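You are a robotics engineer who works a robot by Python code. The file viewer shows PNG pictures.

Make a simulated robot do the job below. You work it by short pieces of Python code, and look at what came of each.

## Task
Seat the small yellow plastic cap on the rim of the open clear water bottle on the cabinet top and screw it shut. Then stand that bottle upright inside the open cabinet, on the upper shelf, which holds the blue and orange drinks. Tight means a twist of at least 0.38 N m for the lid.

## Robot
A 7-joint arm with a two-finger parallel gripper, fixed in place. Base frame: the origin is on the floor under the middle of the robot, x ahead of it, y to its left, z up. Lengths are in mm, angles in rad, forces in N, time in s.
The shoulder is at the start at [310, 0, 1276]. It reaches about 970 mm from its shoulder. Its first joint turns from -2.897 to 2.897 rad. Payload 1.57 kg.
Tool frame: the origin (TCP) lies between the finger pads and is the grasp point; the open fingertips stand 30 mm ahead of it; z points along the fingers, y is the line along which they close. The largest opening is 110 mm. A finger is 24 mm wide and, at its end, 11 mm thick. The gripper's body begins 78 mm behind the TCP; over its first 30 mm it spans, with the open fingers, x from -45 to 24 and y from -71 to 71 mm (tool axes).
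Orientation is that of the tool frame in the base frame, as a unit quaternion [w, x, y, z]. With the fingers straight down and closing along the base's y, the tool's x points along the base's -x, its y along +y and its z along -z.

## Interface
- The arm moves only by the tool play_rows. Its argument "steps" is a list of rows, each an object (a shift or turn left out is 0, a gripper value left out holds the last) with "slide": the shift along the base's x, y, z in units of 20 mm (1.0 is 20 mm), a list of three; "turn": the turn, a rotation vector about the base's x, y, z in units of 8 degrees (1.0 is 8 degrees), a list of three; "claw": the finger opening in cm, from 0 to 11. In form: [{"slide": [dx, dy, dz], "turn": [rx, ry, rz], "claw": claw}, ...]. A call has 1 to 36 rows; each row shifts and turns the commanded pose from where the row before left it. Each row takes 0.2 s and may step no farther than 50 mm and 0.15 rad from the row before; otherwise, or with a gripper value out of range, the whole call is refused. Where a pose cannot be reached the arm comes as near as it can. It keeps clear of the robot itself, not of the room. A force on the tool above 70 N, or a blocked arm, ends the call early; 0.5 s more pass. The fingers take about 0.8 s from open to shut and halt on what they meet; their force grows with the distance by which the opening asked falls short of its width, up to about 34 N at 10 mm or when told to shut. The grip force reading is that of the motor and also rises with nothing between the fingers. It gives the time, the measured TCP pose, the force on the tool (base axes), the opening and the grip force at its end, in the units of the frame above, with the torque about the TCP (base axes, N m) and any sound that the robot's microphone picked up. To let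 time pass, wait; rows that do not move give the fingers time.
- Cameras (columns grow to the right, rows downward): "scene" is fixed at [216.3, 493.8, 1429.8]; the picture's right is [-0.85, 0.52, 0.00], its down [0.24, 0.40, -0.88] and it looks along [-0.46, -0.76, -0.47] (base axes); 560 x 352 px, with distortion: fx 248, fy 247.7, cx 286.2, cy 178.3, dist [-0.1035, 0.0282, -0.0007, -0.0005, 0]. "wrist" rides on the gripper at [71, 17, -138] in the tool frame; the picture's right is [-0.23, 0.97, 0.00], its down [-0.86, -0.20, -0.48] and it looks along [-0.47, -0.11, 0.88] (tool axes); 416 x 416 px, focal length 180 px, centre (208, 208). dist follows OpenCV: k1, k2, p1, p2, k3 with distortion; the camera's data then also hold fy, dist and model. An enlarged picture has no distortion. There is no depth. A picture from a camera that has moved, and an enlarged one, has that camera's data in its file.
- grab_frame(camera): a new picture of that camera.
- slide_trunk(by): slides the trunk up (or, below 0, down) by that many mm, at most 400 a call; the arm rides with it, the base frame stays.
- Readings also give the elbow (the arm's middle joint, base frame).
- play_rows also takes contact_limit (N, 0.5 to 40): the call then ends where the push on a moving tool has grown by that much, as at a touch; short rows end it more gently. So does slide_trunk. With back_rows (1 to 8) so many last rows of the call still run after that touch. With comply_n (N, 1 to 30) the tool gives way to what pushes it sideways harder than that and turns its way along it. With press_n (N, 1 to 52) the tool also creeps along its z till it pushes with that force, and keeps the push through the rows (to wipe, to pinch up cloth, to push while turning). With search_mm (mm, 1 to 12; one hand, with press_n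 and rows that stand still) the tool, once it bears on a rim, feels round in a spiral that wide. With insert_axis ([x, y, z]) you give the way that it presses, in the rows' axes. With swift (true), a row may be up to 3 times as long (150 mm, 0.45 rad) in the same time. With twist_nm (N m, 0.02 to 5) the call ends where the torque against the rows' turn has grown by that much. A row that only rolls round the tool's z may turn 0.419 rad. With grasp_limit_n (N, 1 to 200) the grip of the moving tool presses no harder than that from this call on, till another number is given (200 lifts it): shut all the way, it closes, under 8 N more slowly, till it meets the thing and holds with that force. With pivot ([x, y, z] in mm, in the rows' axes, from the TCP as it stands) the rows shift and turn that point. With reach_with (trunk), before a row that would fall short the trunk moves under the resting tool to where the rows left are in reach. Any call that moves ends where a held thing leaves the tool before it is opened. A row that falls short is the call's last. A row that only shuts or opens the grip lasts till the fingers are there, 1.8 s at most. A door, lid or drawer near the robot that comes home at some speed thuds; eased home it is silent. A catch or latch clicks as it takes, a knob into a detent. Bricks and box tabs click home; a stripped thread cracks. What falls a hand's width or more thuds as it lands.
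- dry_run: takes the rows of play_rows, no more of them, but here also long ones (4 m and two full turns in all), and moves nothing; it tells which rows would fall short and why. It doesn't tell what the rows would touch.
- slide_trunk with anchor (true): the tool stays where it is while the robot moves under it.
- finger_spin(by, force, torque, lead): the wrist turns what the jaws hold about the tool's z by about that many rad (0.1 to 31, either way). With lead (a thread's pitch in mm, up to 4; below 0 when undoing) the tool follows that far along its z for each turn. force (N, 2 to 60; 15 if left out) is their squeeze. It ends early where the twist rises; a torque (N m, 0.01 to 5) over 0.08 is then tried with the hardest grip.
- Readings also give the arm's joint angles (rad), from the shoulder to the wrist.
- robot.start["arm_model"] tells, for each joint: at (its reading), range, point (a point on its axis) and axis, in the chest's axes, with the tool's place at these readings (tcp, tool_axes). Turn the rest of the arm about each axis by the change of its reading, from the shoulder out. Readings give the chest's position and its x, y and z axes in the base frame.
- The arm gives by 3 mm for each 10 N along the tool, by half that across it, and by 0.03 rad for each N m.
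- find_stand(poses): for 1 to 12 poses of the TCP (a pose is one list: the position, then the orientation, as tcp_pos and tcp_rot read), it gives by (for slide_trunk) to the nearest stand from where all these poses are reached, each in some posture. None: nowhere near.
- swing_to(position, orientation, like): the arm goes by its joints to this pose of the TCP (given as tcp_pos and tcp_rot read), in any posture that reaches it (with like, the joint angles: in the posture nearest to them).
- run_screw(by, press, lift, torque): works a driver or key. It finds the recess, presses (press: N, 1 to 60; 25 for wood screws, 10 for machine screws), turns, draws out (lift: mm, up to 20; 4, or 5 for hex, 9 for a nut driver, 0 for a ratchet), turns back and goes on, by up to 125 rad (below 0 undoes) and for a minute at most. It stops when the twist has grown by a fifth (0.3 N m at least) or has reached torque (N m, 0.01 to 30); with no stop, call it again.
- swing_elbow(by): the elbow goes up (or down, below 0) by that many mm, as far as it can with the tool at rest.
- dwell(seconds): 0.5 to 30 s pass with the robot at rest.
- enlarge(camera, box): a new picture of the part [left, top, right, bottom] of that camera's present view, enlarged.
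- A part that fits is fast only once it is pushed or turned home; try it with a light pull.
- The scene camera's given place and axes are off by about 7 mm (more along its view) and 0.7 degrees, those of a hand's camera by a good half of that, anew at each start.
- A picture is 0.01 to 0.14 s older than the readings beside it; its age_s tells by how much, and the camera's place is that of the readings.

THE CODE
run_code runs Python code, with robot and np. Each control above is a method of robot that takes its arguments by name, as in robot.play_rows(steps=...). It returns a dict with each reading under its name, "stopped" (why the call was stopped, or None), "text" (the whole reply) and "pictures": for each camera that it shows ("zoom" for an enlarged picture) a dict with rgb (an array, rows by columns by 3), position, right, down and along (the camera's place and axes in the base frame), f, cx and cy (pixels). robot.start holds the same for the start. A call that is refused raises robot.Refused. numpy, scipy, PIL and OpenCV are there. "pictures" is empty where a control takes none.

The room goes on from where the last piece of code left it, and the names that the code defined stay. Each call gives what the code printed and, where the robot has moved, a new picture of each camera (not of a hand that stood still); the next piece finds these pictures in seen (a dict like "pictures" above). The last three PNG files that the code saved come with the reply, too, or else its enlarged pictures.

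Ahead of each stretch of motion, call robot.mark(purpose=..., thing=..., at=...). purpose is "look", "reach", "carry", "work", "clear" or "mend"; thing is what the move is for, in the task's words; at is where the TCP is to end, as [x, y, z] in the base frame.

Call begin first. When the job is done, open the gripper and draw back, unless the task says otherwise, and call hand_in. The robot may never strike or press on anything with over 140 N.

Request:
begin()

```text
The code runs in /workdir/runs/start0.
clock: 0.0
tcp_pos: [185.3, -548.4, 1229.7]
tcp_rot: [0.0, 0.0, 1.0, 0.001]
force: [-0.4, 0.6, 0.2]
moment: [0.0, 0.02, 0.01]
width: 110.0
grasp_force: 0.1
joint angles: [1.105, 1.827, 1.347, 1.422, 1.342, 1.824, 0.557]
elbow: [442.0, -345.7, 1379.9]
trunk travel left (down, up): [-451.0, 159.0]
chest position: [310.1, -0.9, 1275.1]
chest axes: [[1.0, 0.0002, -0.0003], [-0.0002, 1.0, 0.001], [0.0003, -0.001, 1.0]]
at 0 s; pictures: scene, wrist
```

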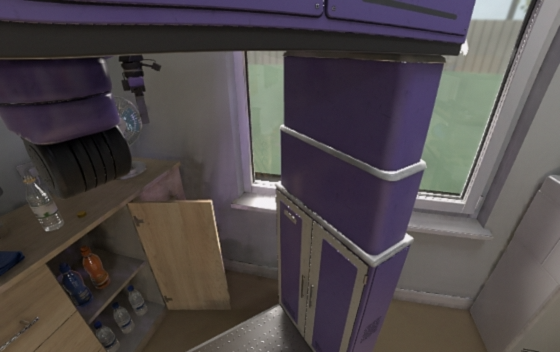

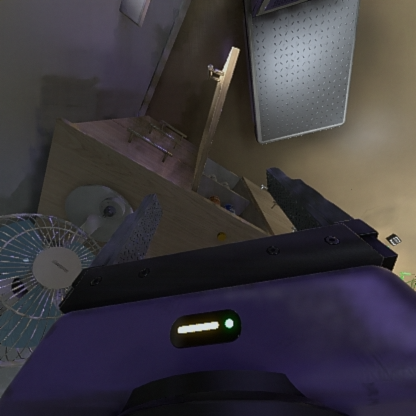

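```python
import json
s=robot.start
for k,v in s.items():
    if k!='pictures': print(k, v)
for c,p in s['pictures'].items():
    print(c,{k:v for k,v in p.items() if k!='rgb'})
r=robot.enlarge(camera='scene',box=[0,150,180,352])
r2=robot.enlarge(camera='scene',box=[10,160,110,250])
r3=robot.enlarge(camera='wrist',box=[170,140,310,280])
print({k:v for k,v in r['pictures']['zoom'].items() if k!='rgb'})
```

```text
stopped None
text clock: 0.0
tcp_pos: [185.3, -548.4, 1229.7]
tcp_rot: [0.0, 0.0, 1.0, 0.001]
force: [-0.4, 0.6, 0.2]
moment: [0.0, 0.02, 0.01]
width: 110.0
grasp_force: 0.1
joint angles: [1.105, 1.827, 1.347, 1.422, 1.342, 1.824, 0.557]
elbow: [442.0, -345.7, 1379.9]
trunk travel left (down, up): [-451.0, 159.0]
chest position: [310.1, -0.9, 1275.1]
chest axes: [[1.0, 0.0002, -0.0003], [-0.0002, 1.0, 0.001], [0.0003, -0.001, 1.0]]
clock 0.0
tcp_pos [185.3, -548.4, 1229.7]
tcp_rot [0.0, 0.0, 1.0, 0.001]
force [-0.4, 0.6, 0.2]
moment [0.0, 0.02, 0.01]
width 110.0
grasp_force 0.1
joint angles [1.105, 1.827, 1.347, 1.422, 1.342, 1.824, 0.557]
elbow [442.0, -345.7, 1379.9]
trunk travel left (down, up) [-451.0, 159.0]
chest position [310.1, -0.9, 1275.1]
chest axes [[1.0, 0.0002, -0.0003], [-0.0002, 1.0, 0.001], [0.0003, -0.001, 1.0]]
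arm_model {'at': [1.10479, 1.82771, 1.3467, 1.42262, 1.34181, 1.82317, 0.55606], 'range': [[-2.86234, 2.86234], [-1.46608, 2.16421], [-2.56563, 2.56563], [0.03491, 2.56563], [-2.86234, 2.86234], [-2.00713, 2.00713], [-3.00197, 3.00197]], 'point': [[-0.4, 1.3, 100.9], [-0.4, 1.2, 0.9], [49.4, -97.7, 30.0], [131.4, -343.1, 106.3], [63.7, -428.8, 141.8], [-125.6, -546.3, 199.4], [-125.6, -546.3, 129.4]], 'axis': [[0.0003, -0.001, -1.0], [-0.8934, -0.4493, 0.0002], [0.4345, -0.8638, 0.255], [-0.087, -0.322, -0.9427], [-0.8225, -0.5107, 0.2504], [0.5276, -0.8495, 0.0007], [-0.0001, -0.0009, -1.0]], 'slides': [False, False, False, False, False, False, False], 'tcp': [-125.6, -546.5, -43.6], 'tool_axes': [[-1.0, 0.0003, 0.0001], [0.0003, 1.0, -0.0009], [-0.0001, -0.0009, -1.0]]}
scene {'position': array([ 216.3,  493.8, 1429.8]), 'right': array([-0.8546,  0.5194,  0.    ]), 'down': array([ 0.242 ,  0.3982, -0.8848]), 'along': array([-0.4595, -0.7561, -0.4659]), 'f': 248.0, 'cx': 286.2, 'cy': 178.3, 'fy': 247.7, 'dist': array([-0.1035,  0.0282, -0.0007, -0.0005,  0.    ]), 'model': 'radial', 'age_s': 0.115}
wrist {'position': array([ 113.8, -532.7, 1366.8]), 'right': array([0.2262, 0.9741, 0.0021]), 'down': array([ 0.8554, -0.1997,  0.4779]), 'along': array([ 0.466 , -0.1063, -0.8784]), 'f': 180.1, 'cx': 208.0, 'cy': 208.0, 'age_s': 0.023}
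{'position': array([ 216.3,  493.8, 1429.8]), 'right': array([-0.8546,  0.5194,  0.    ]), 'down': array([ 0.242 ,  0.3982, -0.8848]), 'along': array([-0.4595, -0.7561, -0.4659]), 'f': 389.9, 'cx': 496.7, 'cy': 48.4, 'age_s': 0.115}
at 0 s; pictures: 002_zoom.png, 003_zoom.png, 004_zoom.png
```

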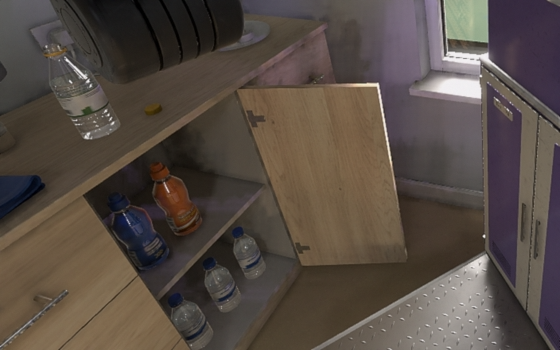

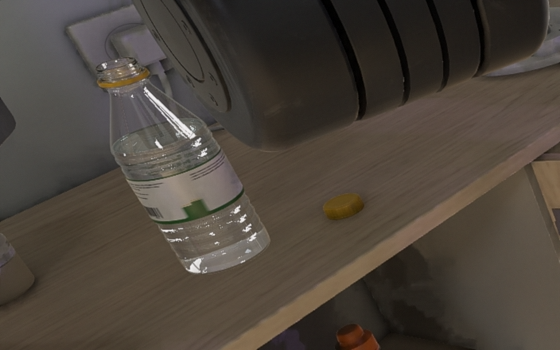

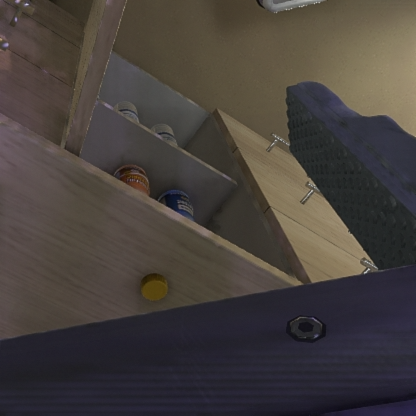

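```python
import cv2
from PIL import Image
from scipy.spatial.transform import Rotation as Rot
np.set_printoptions(precision=3,suppress=True)
def ray(p,u,v):
    fy=p.get('fy',p['f'])
    if 'dist' in p and p['dist'] is not None:
        K=np.array([[p['f'],0,p['cx']],[0,fy,p['cy']],[0,0,1]])
        x,y=cv2.undistortPointsIter(np.array([[[u,v]]],float),K,np.array(p['dist']),None,None,(3,100,1e-9))[0,0]
    else:
        x=(u-p['cx'])/p['f'];y=(v-p['cy'])/fy
    d=np.array(p['along'])+x*np.array(p['right'])+y*np.array(p['down'])
    return np.array(p['position'],float),d/np.linalg.norm(d)
def proj(p,X):
    d=np.array(X,float)-p['position']
    z=d@p['along'];x=d@p['right']/z;y=d@p['down']/z
    if 'dist' in p and p['dist'] is not None:
        k1,k2,p1,p2,k3=p['dist'];r2=x*x+y*y;k=1+k1*r2+k2*r2*r2+k3*r2**3
        x,y=x*k+2*p1*x*y+p2*(r2+2*x*x),y*k+p1*(r2+2*y*y)+2*p2*x*y
    return np.array([p['cx']+p['f']*x,p['cy']+p.get('fy',p['f'])*y])
def tri(*rays):
    A=np.zeros((3,3));b=np.zeros(3)
    for o,d in rays:
        M=np.eye(3)-np.outer(d,d);A+=M;b+=M@o
    X=np.linalg.solve(A,b)
    return X,[round(float(np.linalg.norm(np.cross(X-o,d))),1) for o,d in rays]
def onz(r,z):
    o,d=r;return o+d*(z-o[2])/d[2]
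Z1=r['pictures']['zoom'];Z2=r2['pictures']['zoom'];Z3=r3['pictures']['zoom']
S0=s['pictures']['scene'];W0=s['pictures']['wrist']
print('cap',tri(ray(Z2,343,205),ray(Z3,154,288)))
print('door hinge top',tri(ray(Z1,240,90),ray(Z3,80,155)))
print('door far top',tri(ray(Z1,378,84),ray(W0,238,48)))
print('shelf right front',tri(ray(Z1,265,186),ray(Z3,98,100)))
zs={}
for n,b in dict(a=[0,230,130,352],b=[40,190,170,320],c=[90,80,200,200]).items():
    zs[n]=robot.enlarge(camera='scene',box=b)['pictures']['zoom']
```

```text
cap (array([ 515.587, -573.999,  864.564]), [10.2, 10.2])
door hinge top (array([ 343.076, -620.37 ,  833.836]), [10.3, 10.3])
door far top (array([  19.886, -440.773,  849.057]), [7.8, 7.8])
shelf right front (array([ 378.844, -618.23 ,  494.214]), [1.7, 1.7])
at 0 s; pictures: 005_zoom.png, 006_zoom.png, 007_zoom.png
```

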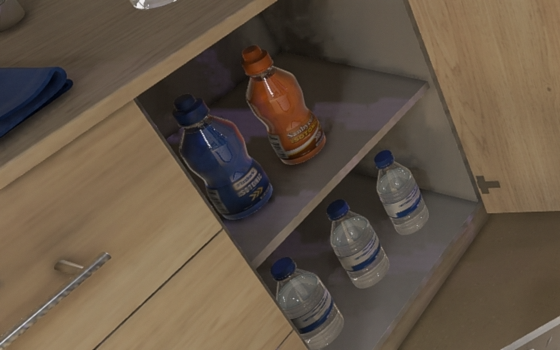

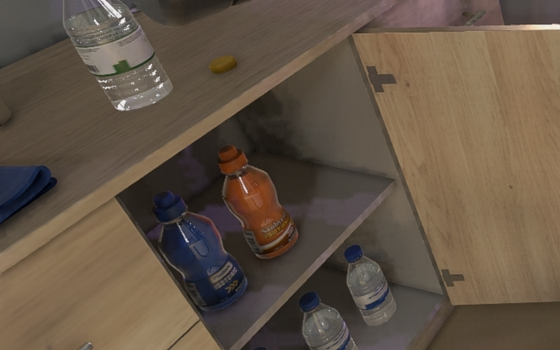

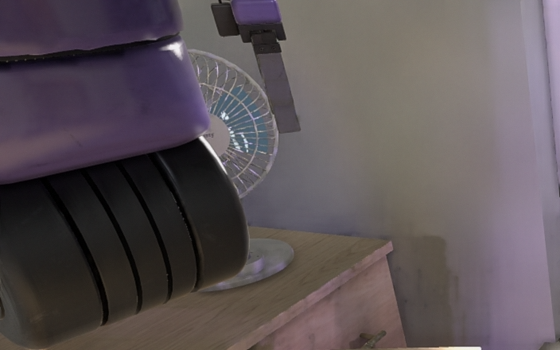

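```python
zc=robot.enlarge(camera='scene',box=[105,55,185,135])['pictures']['zoom']
im=zc['rgb'].copy();print(im.shape)
for sx in(-12,12):
  for y in (-66,-55,55,66):
    q=proj(zc,[185.3+sx,-548.4+y,1199.7]);print(sx,y,q)
    cv2.circle(im,tuple(int(round(a)) for a in q),1,(255,0,0),-1)
Image.fromarray(cv2.resize(im,None,fx=2,fy=2,interpolation=cv2.INTER_CUBIC)).save('a.png')
for z in (850,860,870):
    print(z,'cap',onz(ray(Z2,343,207),z+5),onz(ray(Z3,154,287),z+5))
    print(' bottle base',onz(ray(Z2,226,246),z))
    print(' edge scene',onz(ray(Z1,0,238),z),onz(ray(Z1,326,25),z))
    print(' edge wrist',onz(ray(Z3,0,117),z),onz(ray(Z3,296,283),z), onz(ray(W0,62,119),z))
    print(' fan',onz(ray(W0,98,208),z))
```

```text
(350, 560, 3)
-12 -66 [320.834 272.16 ]
-12 -55 [321.933 274.465]
-12 55 [334.073 299.932]
-12 66 [335.415 302.748]
12 -66 [293.33  275.225]
12 -55 [294.2   277.584]
12 55 [303.82  303.678]
12 66 [304.885 306.567]
850 cap [ 531.787 -600.743  855.   ] [ 508.648 -572.993  855.   ]
 bottle base [ 627.671 -589.195  850.   ]
 edge scene [ 699.511 -298.195  850.   ] [  76.018 -921.145  850.   ]
 edge wrist [ 266.578 -684.267  850.   ] [ 545.419 -406.447  850.   ] [  48.945 -901.818  850.   ]
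 fan [ 306.403 -944.675  850.   ]
860 cap [ 526.298 -581.701  865.   ] [ 500.933 -572.206  865.   ]
 bottle base [ 620.576 -570.516  860.   ]
 edge scene [ 691.177 -284.536  860.   ] [  78.438 -896.741  860.   ]
 edge wrist [ 263.621 -681.334  860.   ] [ 537.068 -408.89   860.   ] [  50.2   -894.675  860.   ]
 fan [ 302.676 -936.704  860.   ]
870 cap [ 520.81  -562.659  875.   ] [ 493.218 -571.419  875.   ]
 bottle base [ 613.481 -551.837  870.   ]
 edge scene [ 682.843 -270.876  870.   ] [  80.857 -872.337  870.   ]
 edge wrist [ 260.665 -678.401  870.   ] [ 528.716 -411.333  870.   ] [  51.455 -887.533  870.   ]
 fan [ 298.949 -928.732  870.   ]
at 0 s; pictures: a.png
```

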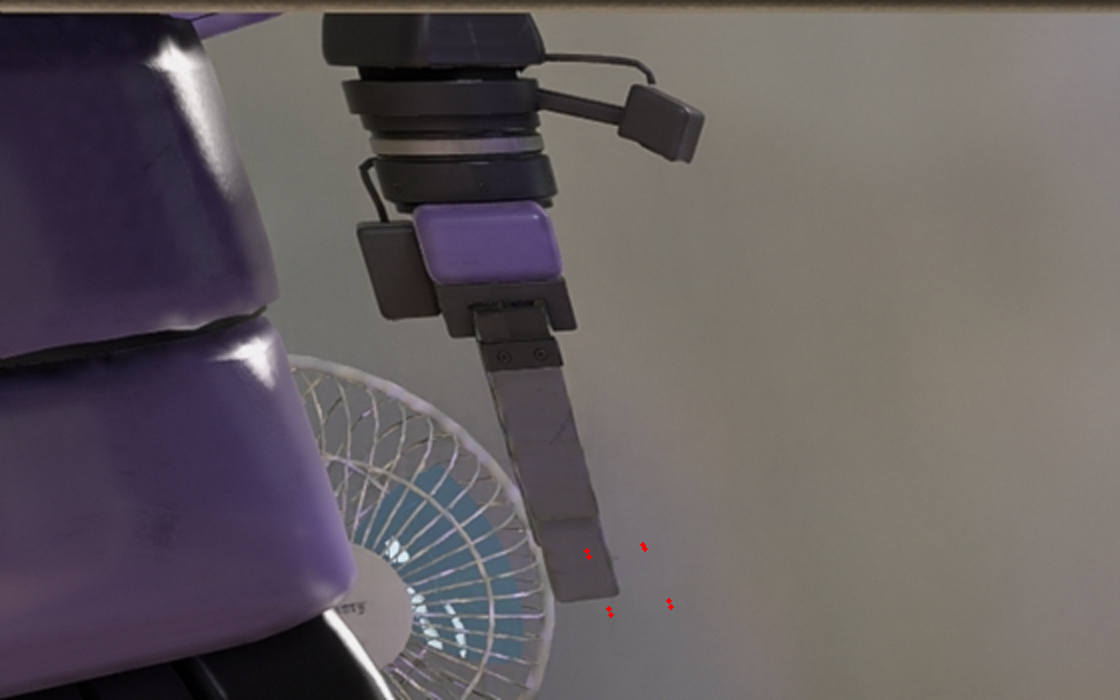

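```python
def unit(v):
    v=np.array(v,float);return v/np.linalg.norm(v)
d_obs=unit(ray(zc,278,301)[1]+ray(zc,309.5,298)[1]); d_true=unit(np.array([185.3,-548.4+66,1199.7])-zc['position'])
rv=np.cross(d_obs,d_true);print(np.degrees(rv))
RS=Rot.from_rotvec(rv)
def sray(p,u,v):
    o,d=ray(p,u,v);return o,RS.apply(d)
cap0,e=tri(sray(Z2,343,205),ray(Z3,154,288));print('cap',cap0,e)
print('door hinge top',tri(sray(Z1,240,90),ray(Z3,80,155)))
print('door far top',tri(sray(Z1,378,84),ray(W0,238,48)))
print('shelf right front',tri(sray(Z1,265,186),ray(Z3,98,100)))
print('top corner',tri(sray(zs['c'],392,241),ray(W0,62,119)))
zs['d']=robot.enlarge(camera='scene',box=[5,165,85,240])['pictures']['zoom']
zs['w1']=robot.enlarge(camera='wrist',box=[185,150,265,230])['pictures']['zoom']
zs['w2']=robot.enlarge(camera='wrist',box=[0,100,200,300])['pictures']['zoom']
```

```text
[ 0.401  0.235 -1.051]
cap [ 501.252 -572.335  864.956] [0.9, 0.9]
door hinge top (array([ 331.259, -618.904,  830.704]), [1.8, 1.8])
door far top (array([   8.471, -437.923,  838.78 ]), [1.4, 1.4])
shelf right front (array([ 366.851, -616.425,  489.598]), [14.7, 14.7])
top corner (array([  46.897, -895.16 ,  859.031]), [3.2, 3.2])
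at 0 s; pictures: 009_zoom.png, 010_zoom.png, 011_zoom.png
```

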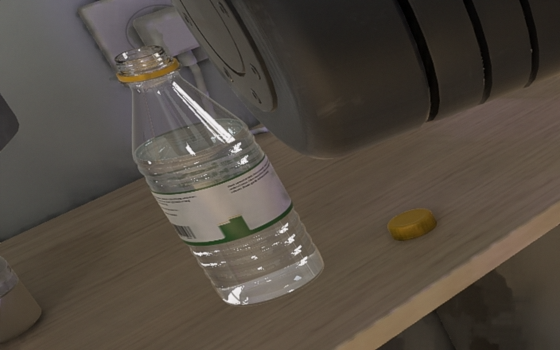

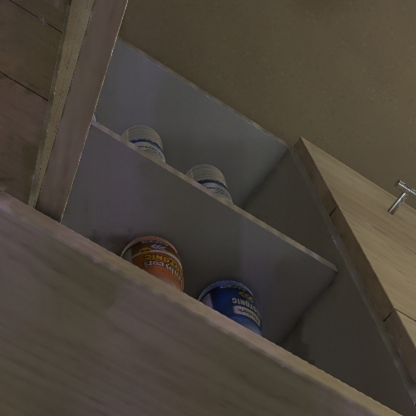

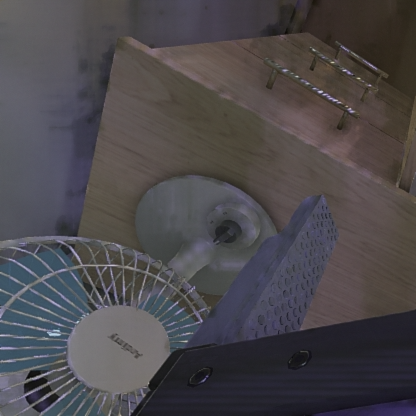

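```python
ZT=857
D=zs['d']
b=onz(sray(D,270,274),ZT);print('base',b)
def nearv(r,xy):
    o,d=r;t=((np.array(xy[:2])-o[:2])@d[:2])/(d[:2]@d[:2]);return o+t*d
for n,px in dict(rim=(141,57),ring=(147,69),shoulder=(193,148),label=(222,205)).items(): print(n,nearv(sray(D,*px),b))
def wid(p,a,c,X): 
    return np.linalg.norm(ray(p,*a)[1]-ray(p,*c)[1])*np.linalg.norm(X-p['position'])
print('body w',wid(D,(176,231),(287,189),np.r_[b[:2],930]),'ring w',wid(D,(117,77),(178,62),np.r_[b[:2],1060]),'cap w',wid(D,(387,231),(437,218),cap0))
e1=onz(ray(Z3,0,117),ZT);e2=onz(ray(Z3,296,283),ZT);print(e1,e2,np.degrees(np.arctan2(*(e2-e1)[1::-1])))
e3=onz(sray(Z1,0,238),ZT);e4=onz(sray(zs['c'],392,241),ZT);print(e3,e4,np.degrees(np.arctan2(*(e3-e4)[1::-1])))
U=unit([1,1,0]);N=unit([1,-1,0])
def cab(X): return np.array([X@U,X@N,X[2]])
print('edge',cab(e1),cab(e2),cab(e3),cab(e4),'cap',cab(cap0),'bottle',cab(b))
A=zs['a'];W1=zs['w1']
def onn(r,n):
    o,d=r;return o+d*(n-o@N)/(d@N)
def onu(r,u):
    o,d=r;return o+d*(u-o@U)/(d@U)
for n in (680,690,700,710,720):
    print(n,'shelf scene',cab(onn(sray(A,425,82),n)),cab(onn(sray(A,252,263),n)),'wrist',cab(onn(ray(W1,93,123),n)),cab(onn(ray(W1,336,270),n)))
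print('left opening',cab(onn(sray(A,135,100),675)),cab(onn(sray(A,300,335),675)))
```

```text
base [ 594.873 -559.679  857.   ]
rim [ 594.671 -559.752 1061.086]
ring [ 595.17  -559.573 1051.195]
shoulder [ 595.691 -559.385  981.711]
label [ 598.02  -558.538  929.072]
body w 67.012236950569 ring w 31.95963682060221 cap w 33.99798438187314
[ 264.508 -682.214  857.   ] [ 539.573 -408.157  857.   ] 44.894790036906834
[ 671.025 -283.138  857.   ] [  43.073 -900.178  857.   ] 44.49782718275011
edge [-295.362  669.433  857.   ] [ 92.925 670.146 857.   ] [274.278 674.695 857.   ] [-606.064  666.979  857.   ] cap [-50.264 759.141 864.956] bottle [ 24.885 816.392 857.   ]
680 shelf scene [-178.573  680.     499.649] [159.703 680.    495.599] wrist [-182.278  680.     587.94 ] [ 80.365 680.    592.496]
690 shelf scene [-186.342  690.     489.034] [155.796 690.    484.937] wrist [-177.166  690.     552.991] [ 97.263 690.    557.751]
700 shelf scene [-194.11   700.     478.418] [151.888 700.    474.276] wrist [-172.054  700.     518.042] [114.16  700.    523.006]
710 shelf scene [-201.879  710.     467.803] [147.98  710.    463.614] wrist [-166.941  710.     483.093] [131.058 710.    488.262]
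720 shelf scene [-209.647  720.     457.188] [144.072 720.    452.952] wrist [-161.829  720.     448.143] [147.955 720.    453.517]
left opening [164.922 675.    833.151] [163.187 675.    311.002]
at 0 s; pictures: none, as the robot has not moved
```

```python
def q2R(q): return Rot.from_quat([q[1],q[2],q[3],q[0]])
def R2q(R):
    q=R.as_quat();return [float(q[3]),float(q[0]),float(q[1]),float(q[2])]
RD=q2R([0,0,1,0])
def down(yaw): return Rot.from_euler('z',yaw,degrees=True)*RD
def rows_from(poses,claws=None):
    rows=[]
    for i in range(1,len(poses)):
        p0,R0=poses[i-1];p1,R1=poses[i]
        row=dict(slide=[float(a) for a in (np.array(p1)-p0)/20],turn=[float(a) for a in np.degrees((R1*R0.inv()).as_rotvec())/8])
        if claws is not None and claws[i] is not None: row['claw']=float(claws[i])
        rows.append(row)
    return rows
def ease(n):
    t=np.linspace(0,1,n+1);return 0.5*t+0.5*(3*t*t-2*t**3)
def line(p0,R0,p1,R1,n):
    rv=(R1*R0.inv()).as_rotvec();p0=np.array(p0,float);p1=np.array(p1,float)
    return [(p0+(p1-p0)*t,Rot.from_rotvec(rv*t)*R0) for t in ease(n)]
def show(r):
    print(r['text'])
am=s['arm_model']
def fk(q,chest):
    pts=[np.array(p,float) for p in am['point']];ax=[unit(a) for a in am['axis']]
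    R=Rot.identity();t=np.zeros(3);P=[]
    for i in range(7):
        p=R.apply(pts[i])+t;a=R.apply(ax[i]);P.append(p+chest)
        Ri=Rot.from_rotvec(a*(q[i]-am['at'][i]))
        t=Ri.apply(t-p)+p;R=Ri*R
    return R.apply(am['tcp'])+t+chest,R*Rot.from_matrix(np.array(am['tool_axes']).T),P
print(fk(s['joint angles'],np.array(s['chest position']))[0])
cur=(np.array(s['tcp_pos']),q2R(s['tcp_rot']))
P=line(*cur,[480,-570,1195],down(8),10)+line([480,-570,1195],down(8),[501,-572,889],down(8),10)[1:]
print(robot.dry_run(steps=rows_from(P))['text'])
for n,px in dict(orange=(298,143),blue=(243,195)).items(): print(n,cab(onz(sray(A,*px),458)))
for n,px in dict(orange=(152,265),blue=(229,309)).items(): print(n,cab(onz(ray(W1,*px),458)))
# gripper outline from the scene zoom
for n,px,y in [('box -x top',(358/2,225/2),-548+25),('box -x bot',(380/2,318/2),-548+25),('flange',(343/2,85/2),-548),('wrist',(323/2,40/2),-548),('cam',(703/2,120/2),-520),('camb',(688/2,162/2),-520)]:
    o,d=sray(zc,*px);X=o+d*(y-o[1])/d[1];print(n,X-cur[0])
```

```text
[ 184.708 -547.423 1231.129]
every row is in reach
orange [-38.729 836.023 458.   ]
blue [ 62.214 834.059 458.   ]
orange [-27.125 819.071 458.   ]
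blue [ 75.    819.675 458.   ]
box -x top [ 43.194  25.4   118.058]
box -x bot [45.178 25.4   82.903]
flange [ 34.474   0.4   167.645]
wrist [ 36.753   0.4   183.704]
cam [-90.639  28.4   153.782]
camb [-81.303  28.4   137.784]
at 0 s; pictures: scene, wrist
```

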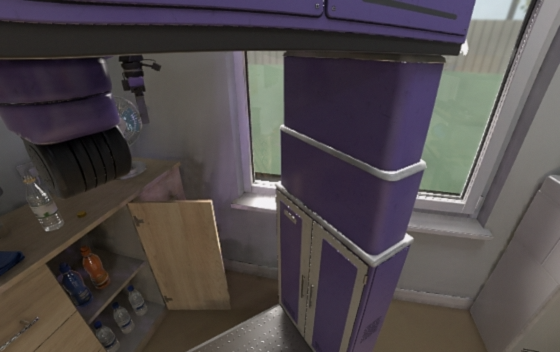

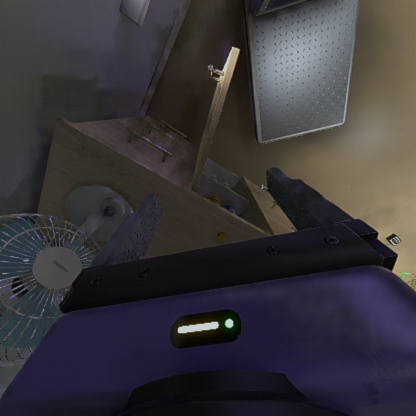

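```python
robot.mark(purpose='reach',thing='small yellow plastic cap',at=[501,-572,889])
n=10
P=line(*cur,[485,-572,1165],down(8),n)
cl=[None]+list(np.linspace(11,6,n+1)[1:])
r=robot.play_rows(steps=rows_from(P,cl));show(r)
cmd=P[-1]
V=[]
def snap(r,boxes={}):
    d=dict(pos=np.array(r['tcp_pos']),R=q2R(r['tcp_rot']),w=robot.grab_frame(camera='wrist')['pictures']['wrist'])
    V.append(d);return d
def zoomat(cam,p,X,half,corr=None):
    c=proj(p,X)
    W,H=(416,416) if cam=='wrist' else (560,352)
    hx=half if cam=='wrist' else half*1.6
    b=[max(0,c[0]-hx),max(0,c[1]-half),min(W,c[0]+hx),min(H,c[1]+half)]
    return robot.enlarge(camera=cam,box=[int(round(a)) for a in b])['pictures']['zoom']
v1=snap(r)
v1['cap']=zoomat('wrist',v1['w'],cap0,30)
v1['bot']=zoomat('wrist',v1['w'],[595,-560,1010],45)
```

```text
clock: 3.0
tcp_pos: [486.6, -570.1, 1167.0]
tcp_rot: [-0.001, -0.066, 0.998, 0.0]
force: [1.7, 0.2, -0.1]
moment: [0.03, 0.01, 0.03]
width: 59.8
grasp_force: 0.0
joint angles: [0.632, 1.759, 1.447, 1.344, 1.412, 1.73, 1.009]
elbow: [590.9, -253.4, 1351.5]
joints allow a turn about the tool's z of: [1.92, -4.014]
trunk travel left (down, up): [-451.0, 159.0]
chest position: [309.9, -1.5, 1274.0]
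chest axes: [[1.0, 0.0001, -0.0005], [-0.0001, 1.0, 0.0008], [0.0005, -0.0008, 1.0]]
at 3 s; pictures: scene, wrist, 016_zoom.png, 017_zoom.png
```

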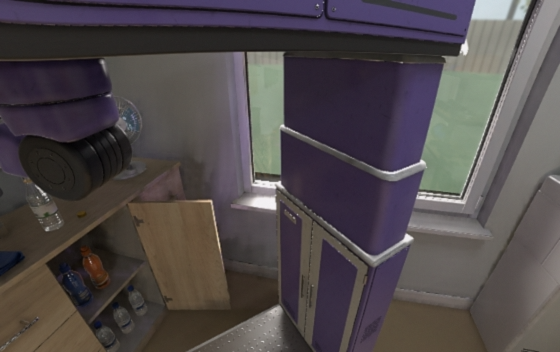

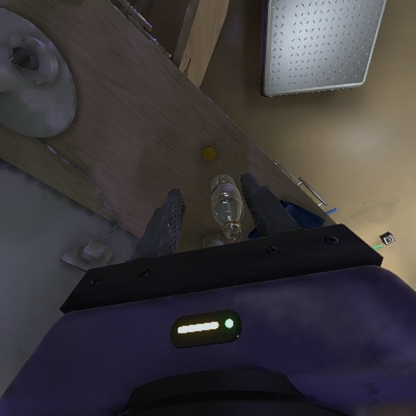

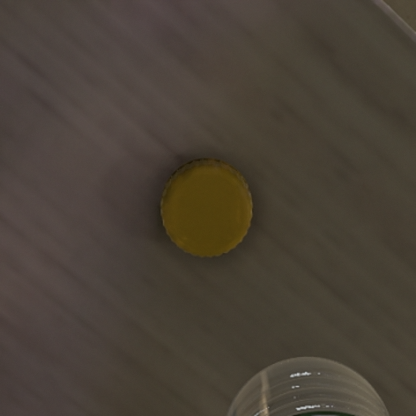

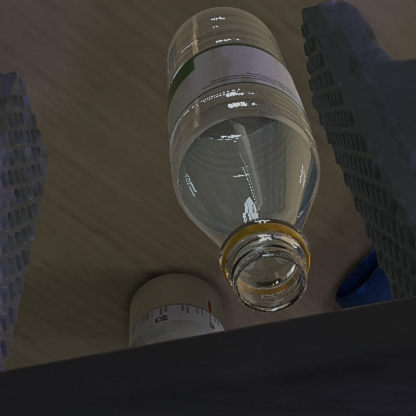

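```python
print({k:v for k,v in seen['scene'].items() if k!='rgb'})
print({k:v for k,v in v1['w'].items() if k!='rgb'})
print('cap',tri(sray(Z2,343,205),ray(Z3,154,288),ray(v1['cap'],207,208)), onz(ray(v1['cap'],207,208),866))
print('capw',wid(v1['cap'],(161,208),(253,208),np.array([501,-572,868])))
print('rim',tri(sray(D,141,57),ray(v1['bot'],271,279)))
print('ring',tri(sray(D,147,69),ray(v1['bot'],265,262)))
def tool2base(v,x): return v['pos']+v['R'].apply(x)
def big(p,name,marks=[],k=2,gain=1.8):
    im=np.clip(p['rgb'].astype(float)*gain,0,255).astype(np.uint8)
    im=cv2.resize(im,None,fx=k,fy=k,interpolation=cv2.INTER_CUBIC)
    for X in marks:
        q=(proj(p,X)+0.5)*k-0.5
        cv2.circle(im,tuple(int(round(a)) for a in q),1,(255,0,0),-1)
    if name: Image.fromarray(im).save(name)
    return im
ims=[]
for sg in(-1,1):
    z=zoomat('wrist',v1['w'],tool2base(v1,[0,sg*33,15]),35);v1['f%d'%sg]=z
    ims.append(big(z,None,[tool2base(v1,[x,sg*y,zz]) for x in(-12,12) for y in(29.9,40.9) for zz in (30,0)],gain=2.5))
Image.fromarray(np.hstack(ims)).save('a.png')
```

```text
{'position': array([ 216.3,  493.8, 1429.8]), 'right': array([-0.855,  0.519,  0.   ]), 'down': array([ 0.242,  0.398, -0.885]), 'along': array([-0.46 , -0.756, -0.466]), 'f': 248.0, 'cx': 286.2, 'cy': 178.3, 'fy': 247.7, 'dist': array([-0.103,  0.028, -0.001, -0.001,  0.   ]), 'model': 'radial', 'age_s': 0.108}
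{'position': array([ 412.3, -565.2, 1306.1]), 'right': array([ 0.095,  0.996, -0.002]), 'down': array([ 0.875, -0.082,  0.476]), 'along': array([ 0.474, -0.047, -0.879]), 'f': 180.1, 'cx': 208.0, 'cy': 208.0, 'age_s': 0.017}
cap (array([ 501.341, -572.49 ,  864.864]), [0.9, 0.9, 0.1]) [ 501.165 -572.602  866.   ]
capw 31.476834412164845
rim (array([ 589.123, -541.118, 1068.414]), [1.4, 1.4])
ring (array([ 589.644, -541.958, 1058.069]), [1.0, 1.0])
at 3 s; pictures: a.png
```

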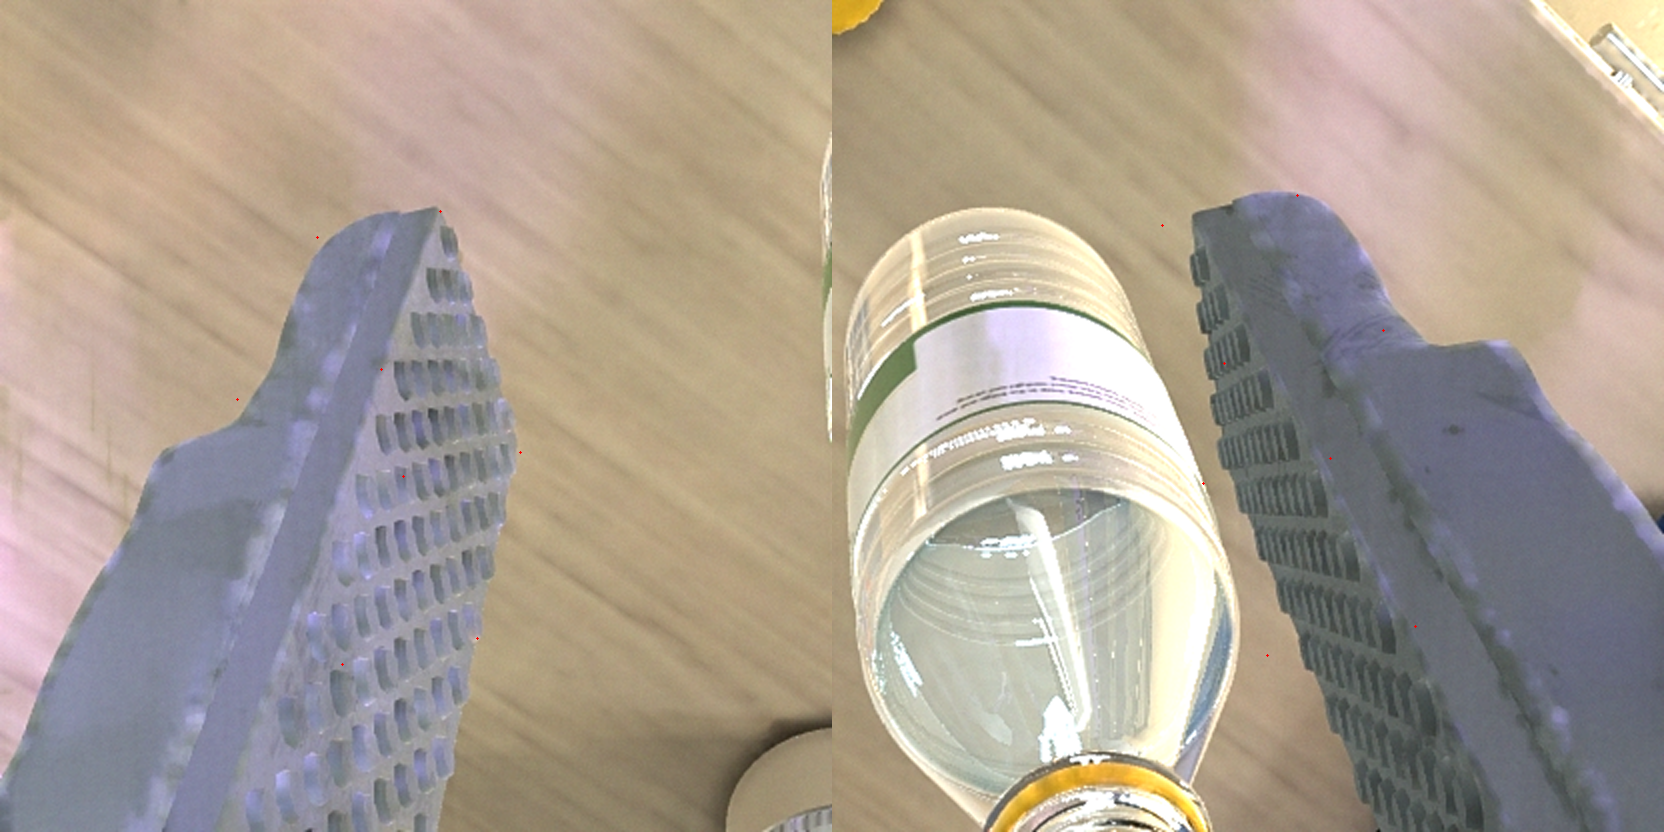

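```python
print('base near edge',onz(ray(v1['bot'],218,7),862))
def go(p,R,n,claw=None,**kw):
    global cmd
    P=line(*cmd,p,R,n)
    cl=None if claw is None else [None]+[claw]*n
    r=robot.play_rows(steps=rows_from(P,cl),**kw);show(r);cmd=P[-1];return r
r=go([499.5,-574,945],down(19),8)
v2=snap(r)
v2['cap']=zoomat('wrist',v2['w'],cap0,35)
big(v2['cap'],'a.png',[[501.3,-572.5,868]])
```

```text
base near edge [ 558.397 -543.853  862.   ]
clock: 5.1
tcp_pos: [497.7, -572.5, 948.0]
tcp_rot: [-0.001, -0.165, 0.986, 0.0]
force: [-0.6, -0.1, -0.2]
moment: [-0.01, -0.01, -0.01]
width: 59.8
grasp_force: 0.0
joint angles: [0.611, 1.456, 1.655, 1.361, 1.665, 1.461, 0.826]
elbow: [596.2, -247.3, 1230.7]
joints allow a turn about the tool's z of: [2.094, -3.84]
trunk travel left (down, up): [-451.0, 159.0]
chest position: [310.6, -1.3, 1277.5]
chest axes: [[1.0, 0.0, -0.0005], [0.0, 1.0, 0.0008], [0.0005, -0.0008, 1.0]]
at 5 s; pictures: scene, wrist, a.png
```

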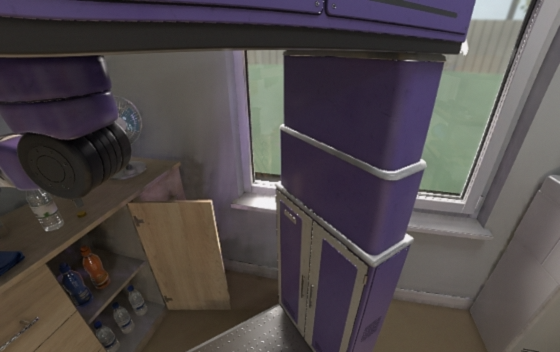

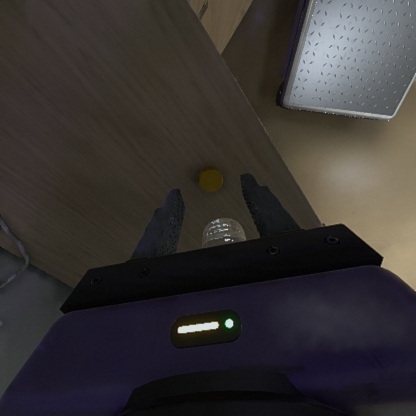

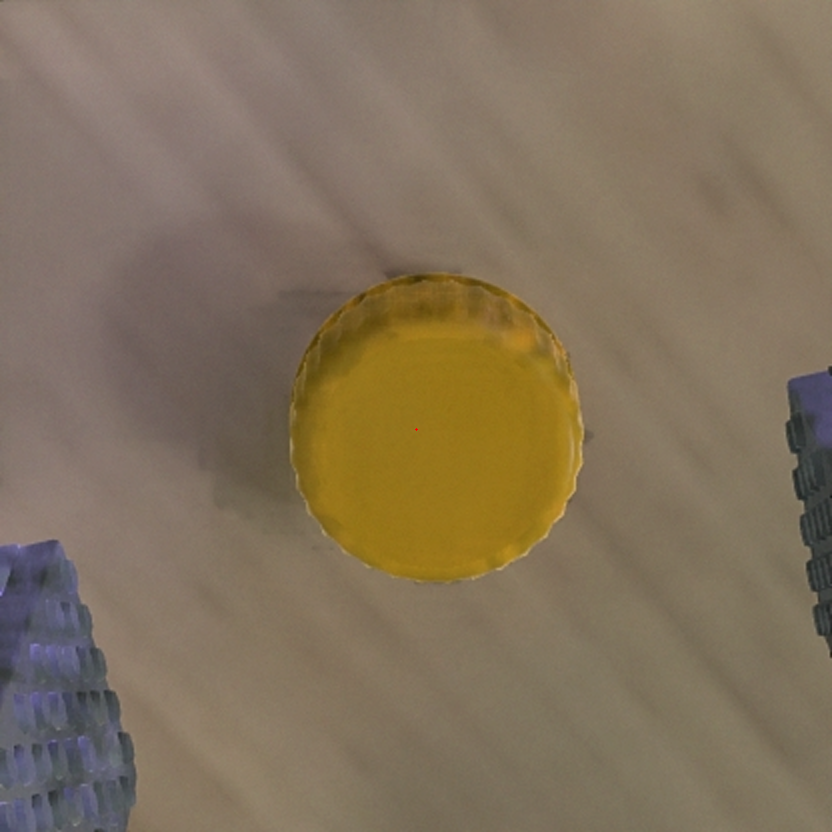

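```python
from scipy.optimize import least_squares
def capcontour(p,thr=None):
    im=p['rgb'].astype(float);k=4
    y=(im[...,0]+im[...,1])/2-im[...,2]; y=y/(im.sum(2)/3+5)
    y=cv2.resize(cv2.GaussianBlur(y,(0,0),0.8),None,fx=k,fy=k,interpolation=cv2.INTER_LINEAR)
    m=(y>(thr or 0.55)).astype(np.uint8)
    cs,_=cv2.findContours(m,cv2.RETR_EXTERNAL,cv2.CHAIN_APPROX_NONE);c=max(cs,key=cv2.contourArea)
    return (c[:,0,:]+0.5)/k-0.5
for p in (Z3,v1['cap'],v2['cap']):
    c=capcontour(p);print(c.min(0),c.max(0),p['f'])
v0=dict(pos=np.array(s['tcp_pos']),R=q2R(s['tcp_rot']))
def wcorr(p,v,x):
    Rc=Rot.from_rotvec(v['R'].apply(x[3:6]));q=dict(p)
    q['position']=p['position']+v['R'].apply(x[:3])
    for k in('right','down','along'): q[k]=Rc.apply(p[k])
    return q
def projN(p,X):
    d=X-p['position'];z=d@p['along']
    return np.c_[p['cx']+p['f']*(d@p['right'])/z,p['cy']+p['f']*(d@p['down'])/z]
th=np.linspace(0,2*np.pi,180,endpoint=False);CIR=np.c_[np.cos(th),np.sin(th),0*th]
DIRS=CIR[::15,:2]
obs=[(Z3,v0),(v1['cap'],v1),(v2['cap'],v2)]
sup=[(capcontour(p)@DIRS.T).max(0) for p,v in obs]
def res(x):
    out=list(x[:3]/2.5)+list(x[3:6]/0.005)
    cx,cy,zt,rr,h,gap=x[6:12]
    for (p,v),su in zip(obs,sup):
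        X=np.r_[CIR*rr+[cx,cy,zt],CIR*rr+[cx,cy,zt+h]]
        q=wcorr(p,v,x);mm=np.linalg.norm(X[0]-q['position'])/p['f']
        e=((projN(q,X)@DIRS.T).max(0)-su)*mm
        sh=np.linalg.lstsq(DIRS,e,rcond=None)[0]
        out+=list(sh/(mm*2))+list((e-DIRS@sh)/(mm*1.5))
    for sg,px in((-1,(437/2,207/2)),(1,((1194-832)/2,214/2))):
        out+=list((proj(wcorr(v1['f%d'%sg],v1,x),tool2base(v1,[12,sg*(29.9+gap),30]))-px)/3)
    return np.array(out)
o=least_squares(res,np.r_[np.zeros(6),501,-572,860,16,11,1.4],x_scale=np.r_[1,1,1,.01,.01,.01,np.ones(6)])
print(o.x,np.sqrt(np.diag(np.linalg.inv(o.jac.T@o.jac))),o.cost);XW=o.x[:6]
zs['e']=zoomat('scene',S0,[530,-600,890],22)
big(zs['e'],'a.png',gain=1.3)
```

```text
[140.375 273.125] [167.125 299.875] 535.2
[160.125 157.875] [252.125 256.375] 1248.8
[144.625 136.375] [290.875 290.375] 1070.4
[   0.63    -2.292   -0.639   -0.006   -0.004   -0.     501.61  -571.42
  863.001   15.468   10.25     1.529] [1.007 0.674 2.325 0.003 0.003 0.004 1.427 0.627 4.115 0.233 1.482 0.559] 3.238837217564599
at 5 s; pictures: a.png
```

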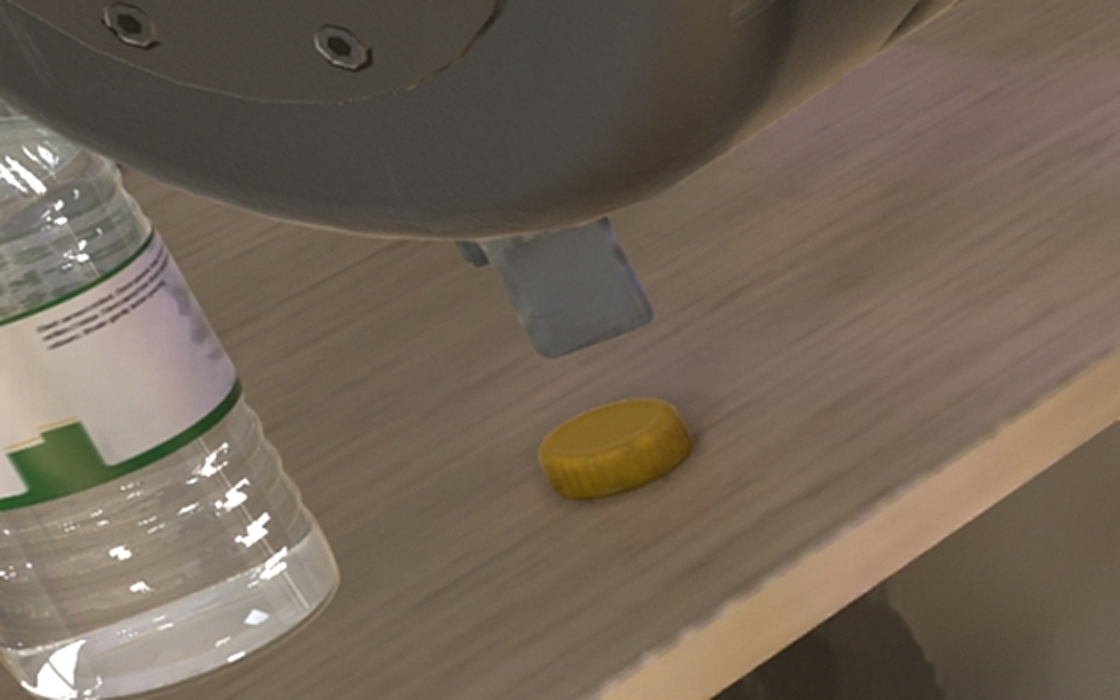

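```python
E=zs['e']
for yy in (35,38,41):
    tip=tool2base(v2,[0,yy,30])
    Rl=Rot.from_rotvec(np.cross(ray(E,599/2-.25,340/2-.25)[1],unit(tip-E['position'])))
    o_,d_=ray(E,615/2-.25,449/2-.25)
    print(np.degrees(Rl.as_rotvec()),nearv((o_,Rl.apply(d_)),[501.6,-571.4]), tri((o_,Rl.apply(d_)),ray(wcorr(v2['cap'],v2,XW),217.8,213.4)))
```

```text
[ 0.124  0.45  -0.844] [ 501.926 -571.312  868.022] (array([ 501.726, -571.089,  868.098]), [0.1, 0.1])
[ 0.183  0.472 -0.853] [ 501.699 -571.373  866.502] (array([ 501.817, -571.047,  866.736]), [0.2, 0.2])
[ 0.243  0.493 -0.863] [ 501.471 -571.435  864.973] (array([ 501.909, -571.005,  865.366]), [0.6, 0.6])
at 5 s; pictures: none, as the robot has not moved
```

```python
def meas(r): return (np.array(r['tcp_pos']),q2R(r['tcp_rot']))
cmd=meas(r)
r=go([501.7,-571.3,893],down(19),6,contact_limit=4)
v3=snap(r)
v3['cap']=zoomat('wrist',v3['w'],cap0,50)
big(wcorr(v3['cap'],v3,XW),'a.png',[tool2base(v3,[0,0,21.5])])
E2=zoomat('scene',S0,[530,-600,890],22);big(E2,'b.png',gain=1.3)
```

```text
clock: 7.7
tcp_pos: [502.2, -573.6, 891.2]
tcp_rot: [-0.001, -0.165, 0.986, 0.0]
force: [0.0, 1.0, -0.7]
moment: [0.02, 0.0, -0.02]
width: 59.8
grasp_force: 0.0
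joint angles: [0.623, 1.384, 1.707, 1.306, 1.717, 1.386, 0.857]
elbow: [590.5, -250.5, 1202.1]
joints allow a turn about the tool's z of: [2.094, -4.363]
trunk travel left (down, up): [-451.0, 159.0]
chest position: [310.6, -1.3, 1277.5]
chest axes: [[1.0, 0.0, -0.0005], [0.0, 1.0, 0.0008], [0.0005, -0.0008, 1.0]]
at 8 s; pictures: scene, wrist, a.png, b.png
```

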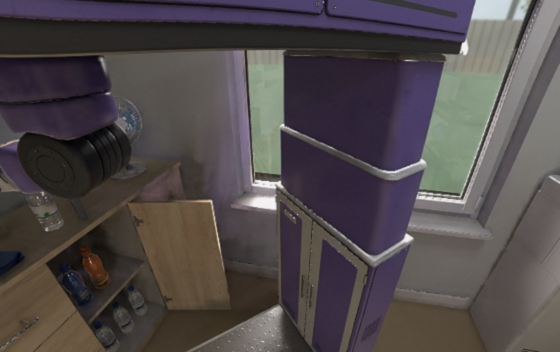

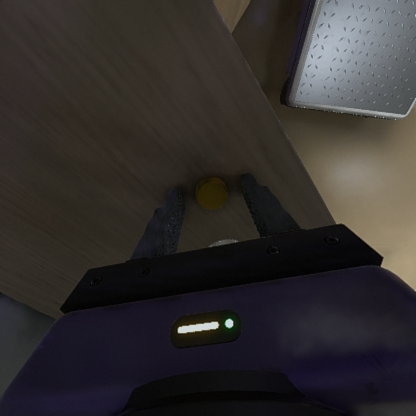

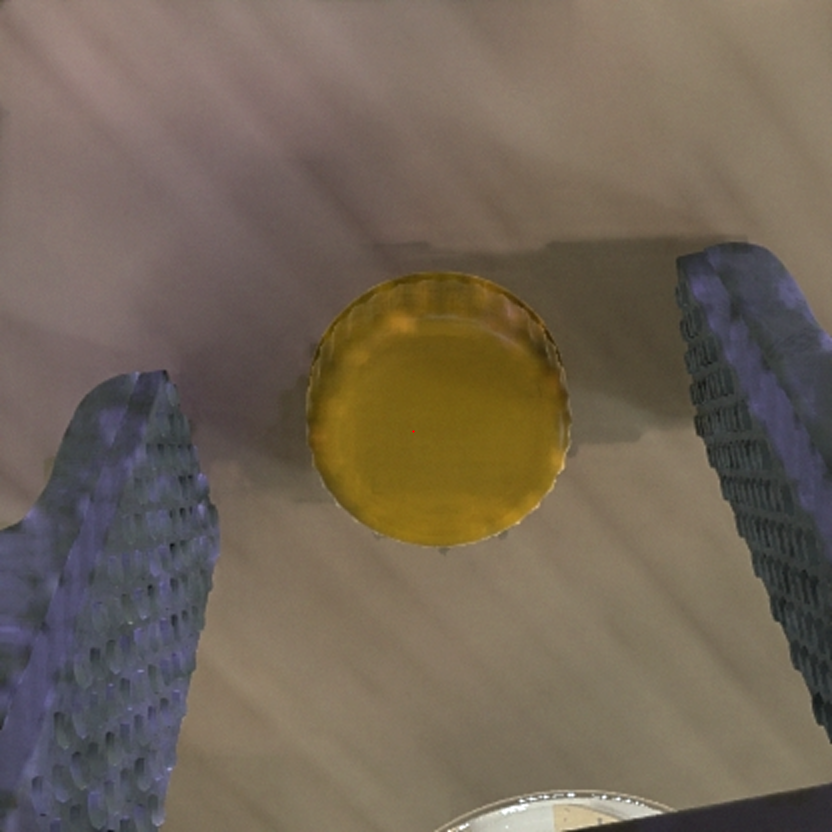

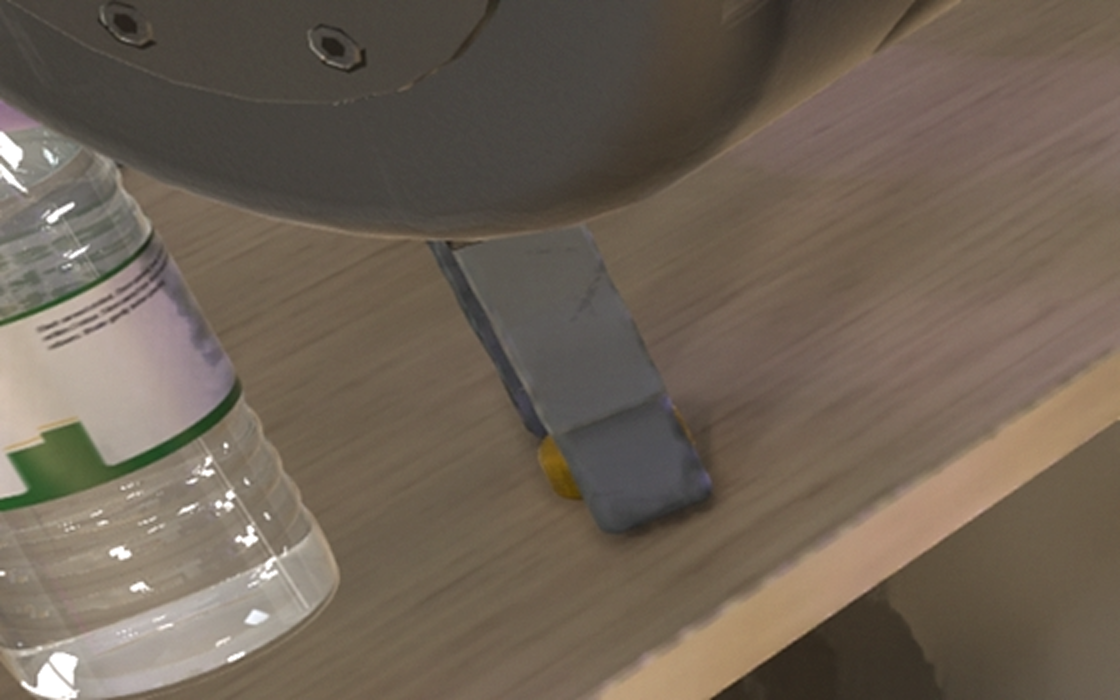

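```python
cmd=(np.array([503.5,-572.8,890.]),down(19))
obs.append((v3['cap'],v3));sup.append((capcontour(v3['cap'])@DIRS.T).max(0))
def res2(x): return np.r_[res(x),(x[8]+x[10]/2-866)/1.5]
o=least_squares(res2,o.x,x_scale=np.r_[1,1,1,.01,.01,.01,np.ones(6)])
print(o.x,np.sqrt(np.diag(np.linalg.inv(o.jac.T@o.jac))),o.cost);XW=o.x[:6]
print('cap base in tool',v3['R'].inv().apply(o.x[6:9]-v3['pos']))
# cap height from the scene view
c=capcontour(E,0.7);print(c.min(0),c.max(0))
su=(c@DIRS.T).max(0)
def r3_(x):
    X=np.r_[CIR*x[2]+[x[0],-571,x[1]],CIR*x[2]+[x[0],-571,x[1]+x[3]-1],CIR*(x[2]-1)+[x[0],-571,x[1]+x[3]]]
    return (projN(E,X)@DIRS.T).max(0)-su
print(least_squares(r3_,[515,865,15.5,11]).x)
```

```text
[   0.421   -2.572   -1.109   -0.008   -0.002   -0.     501.594 -571.032
  860.369   15.552   10.959    1.587] [0.881 0.597 1.791 0.002 0.002 0.004 0.715 0.494 1.527 0.17  1.099 0.489] 6.89457826747713
cap base in tool [-0.324  2.616 30.832]
[270.875 200.625] [345.375 249.375]
[522.578 864.996  14.859  11.971]
at 8 s; pictures: none, as the robot has not moved
```

```python
P=line(*cmd,cmd[0]+[-0.6,2.5,0.7],down(19),2);cmd=P[-1]
rows=rows_from(P,[None,4.8,3.8])+[dict(claw=0.0)]
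r=robot.play_rows(steps=rows);show(r)
v4=snap(r)
v4['cap']=zoomat('wrist',v4['w'],tool2base(v4,[0,0,26]),35)
def capintool(v,key='cap',thr=None,fixz=None):
    q=wcorr(v[key],v,XW);su=(capcontour(v[key],thr)@DIRS.T).max(0)
    def f(x):
        X=np.r_[CIR*15.55+x,CIR*15.55+x-[0,0,10.96]]
        e=(projN(q,tool2base(v,X))@DIRS.T).max(0)-su
        return e if fixz is None else np.r_[e,(x[2]-fixz)*100]
    return least_squares(f,[0,0,31.]).x
print(capintool(v4),capintool(v4,fixz=v4['pos'][2]-860.4))
big(wcorr(v4['cap'],v4,XW),'a.png',[tool2base(v4,[0,0,20.5])])
```

```text
clock: 8.6
tcp_pos: [501.8, -569.8, 892.5]
tcp_rot: [-0.002, -0.165, 0.986, 0.0]
force: [0.7, -0.6, 0.5]
moment: [-0.02, -0.01, -0.03]
width: 30.3
grasp_force: 33.8
joint angles: [0.618, 1.384, 1.709, 1.314, 1.717, 1.388, 0.852]
elbow: [596.7, -247.9, 1204.1]
joints allow a turn about the tool's z of: [2.094, -4.363]
trunk travel left (down, up): [-451.0, 159.0]
chest position: [310.6, -1.3, 1277.5]
chest axes: [[1.0, 0.0, -0.0005], [0.0, 1.0, 0.0008], [0.0005, -0.0008, 1.0]]
[-1.085  2.16  33.688] [-0.408  2.271 32.101]
at 9 s; pictures: scene, wrist, a.png
```

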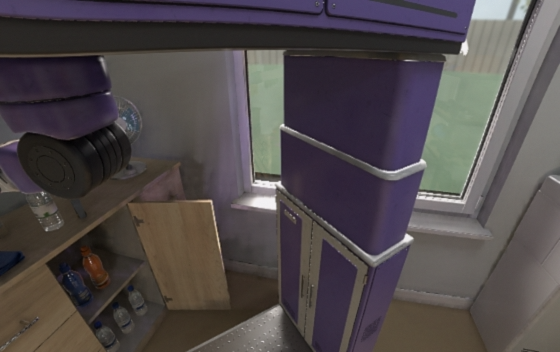

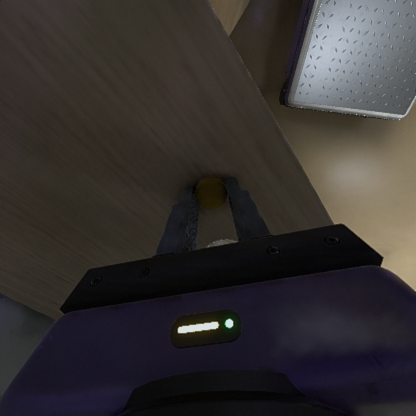

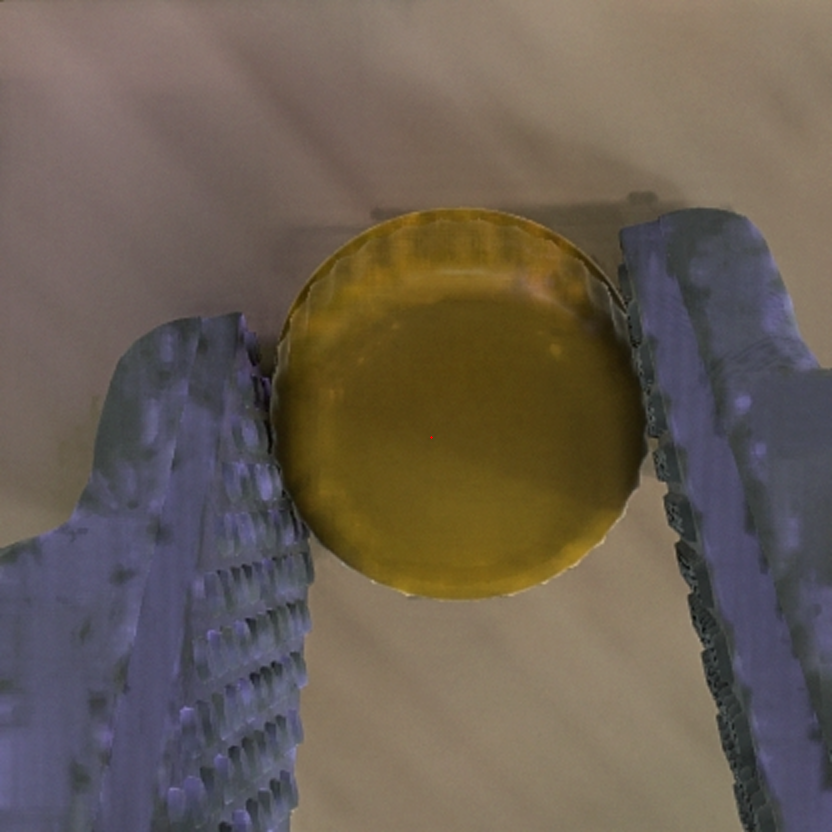

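```python
def ontoolz(v,key,px,z):
    o_,d_=ray(wcorr(v[key],v,XW),*px);o_=v['R'].inv().apply(o_-v['pos']);d_=v['R'].inv().apply(d_)
    return o_+d_*(z-o_[2])/d_[2]
print(ontoolz(v4,'cap',(241/2,312/2),30),ontoolz(v4,'cap',(621/2,229/2),30))
print(ontoolz(v3,'cap',(166/2,370/2),30),ontoolz(v3,'cap',(677/2,257/2),30))
for v in (v1,v2,v3,v4): print(v['R'].inv().apply(v['w']['position']-v['pos']),v['R'].inv().apply(v['w']['along']))
B=wcorr(v1['bot'],v1,XW)
RS2=Rot.from_rotvec(np.cross(ray(D,412,224.5)[1],unit(np.array([501.6,-571,865.9])-D['position'])))
def sray(p,u,v):
    o,d=ray(p,u,v);return o,RS2.apply(d)
print('rim',tri(sray(D,141,57),ray(B,271,279)))
print('ring',tri(sray(D,147,69),ray(B,265,262)))
print('base edge',onz(ray(B,218,7),866))
big(D,'a.png',k=3,gain=1.3);big(v1['bot'],'b.png',k=3,gain=1.5)
```

```text
[ 10.566 -13.835  30.   ] [10.449 18.649 30.   ]
[ 10.931 -28.33   30.   ] [10.877 34.491 30.   ]
[  73.285   14.66  -138.952] [-0.465 -0.109  0.878]
[  71.213   15.482 -138.755] [-0.463 -0.11   0.879]
[  72.043   17.989 -139.252] [-0.464 -0.111  0.879]
[  71.883   16.828 -138.006] [-0.468 -0.109  0.877]
rim (array([ 590.794, -541.493, 1069.285]), [0.4, 0.4])
ring (array([ 591.228, -542.257, 1058.995]), [0.0, 0.0])
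base edge [ 557.671 -542.865  866.   ]
at 9 s; pictures: a.png, b.png
```

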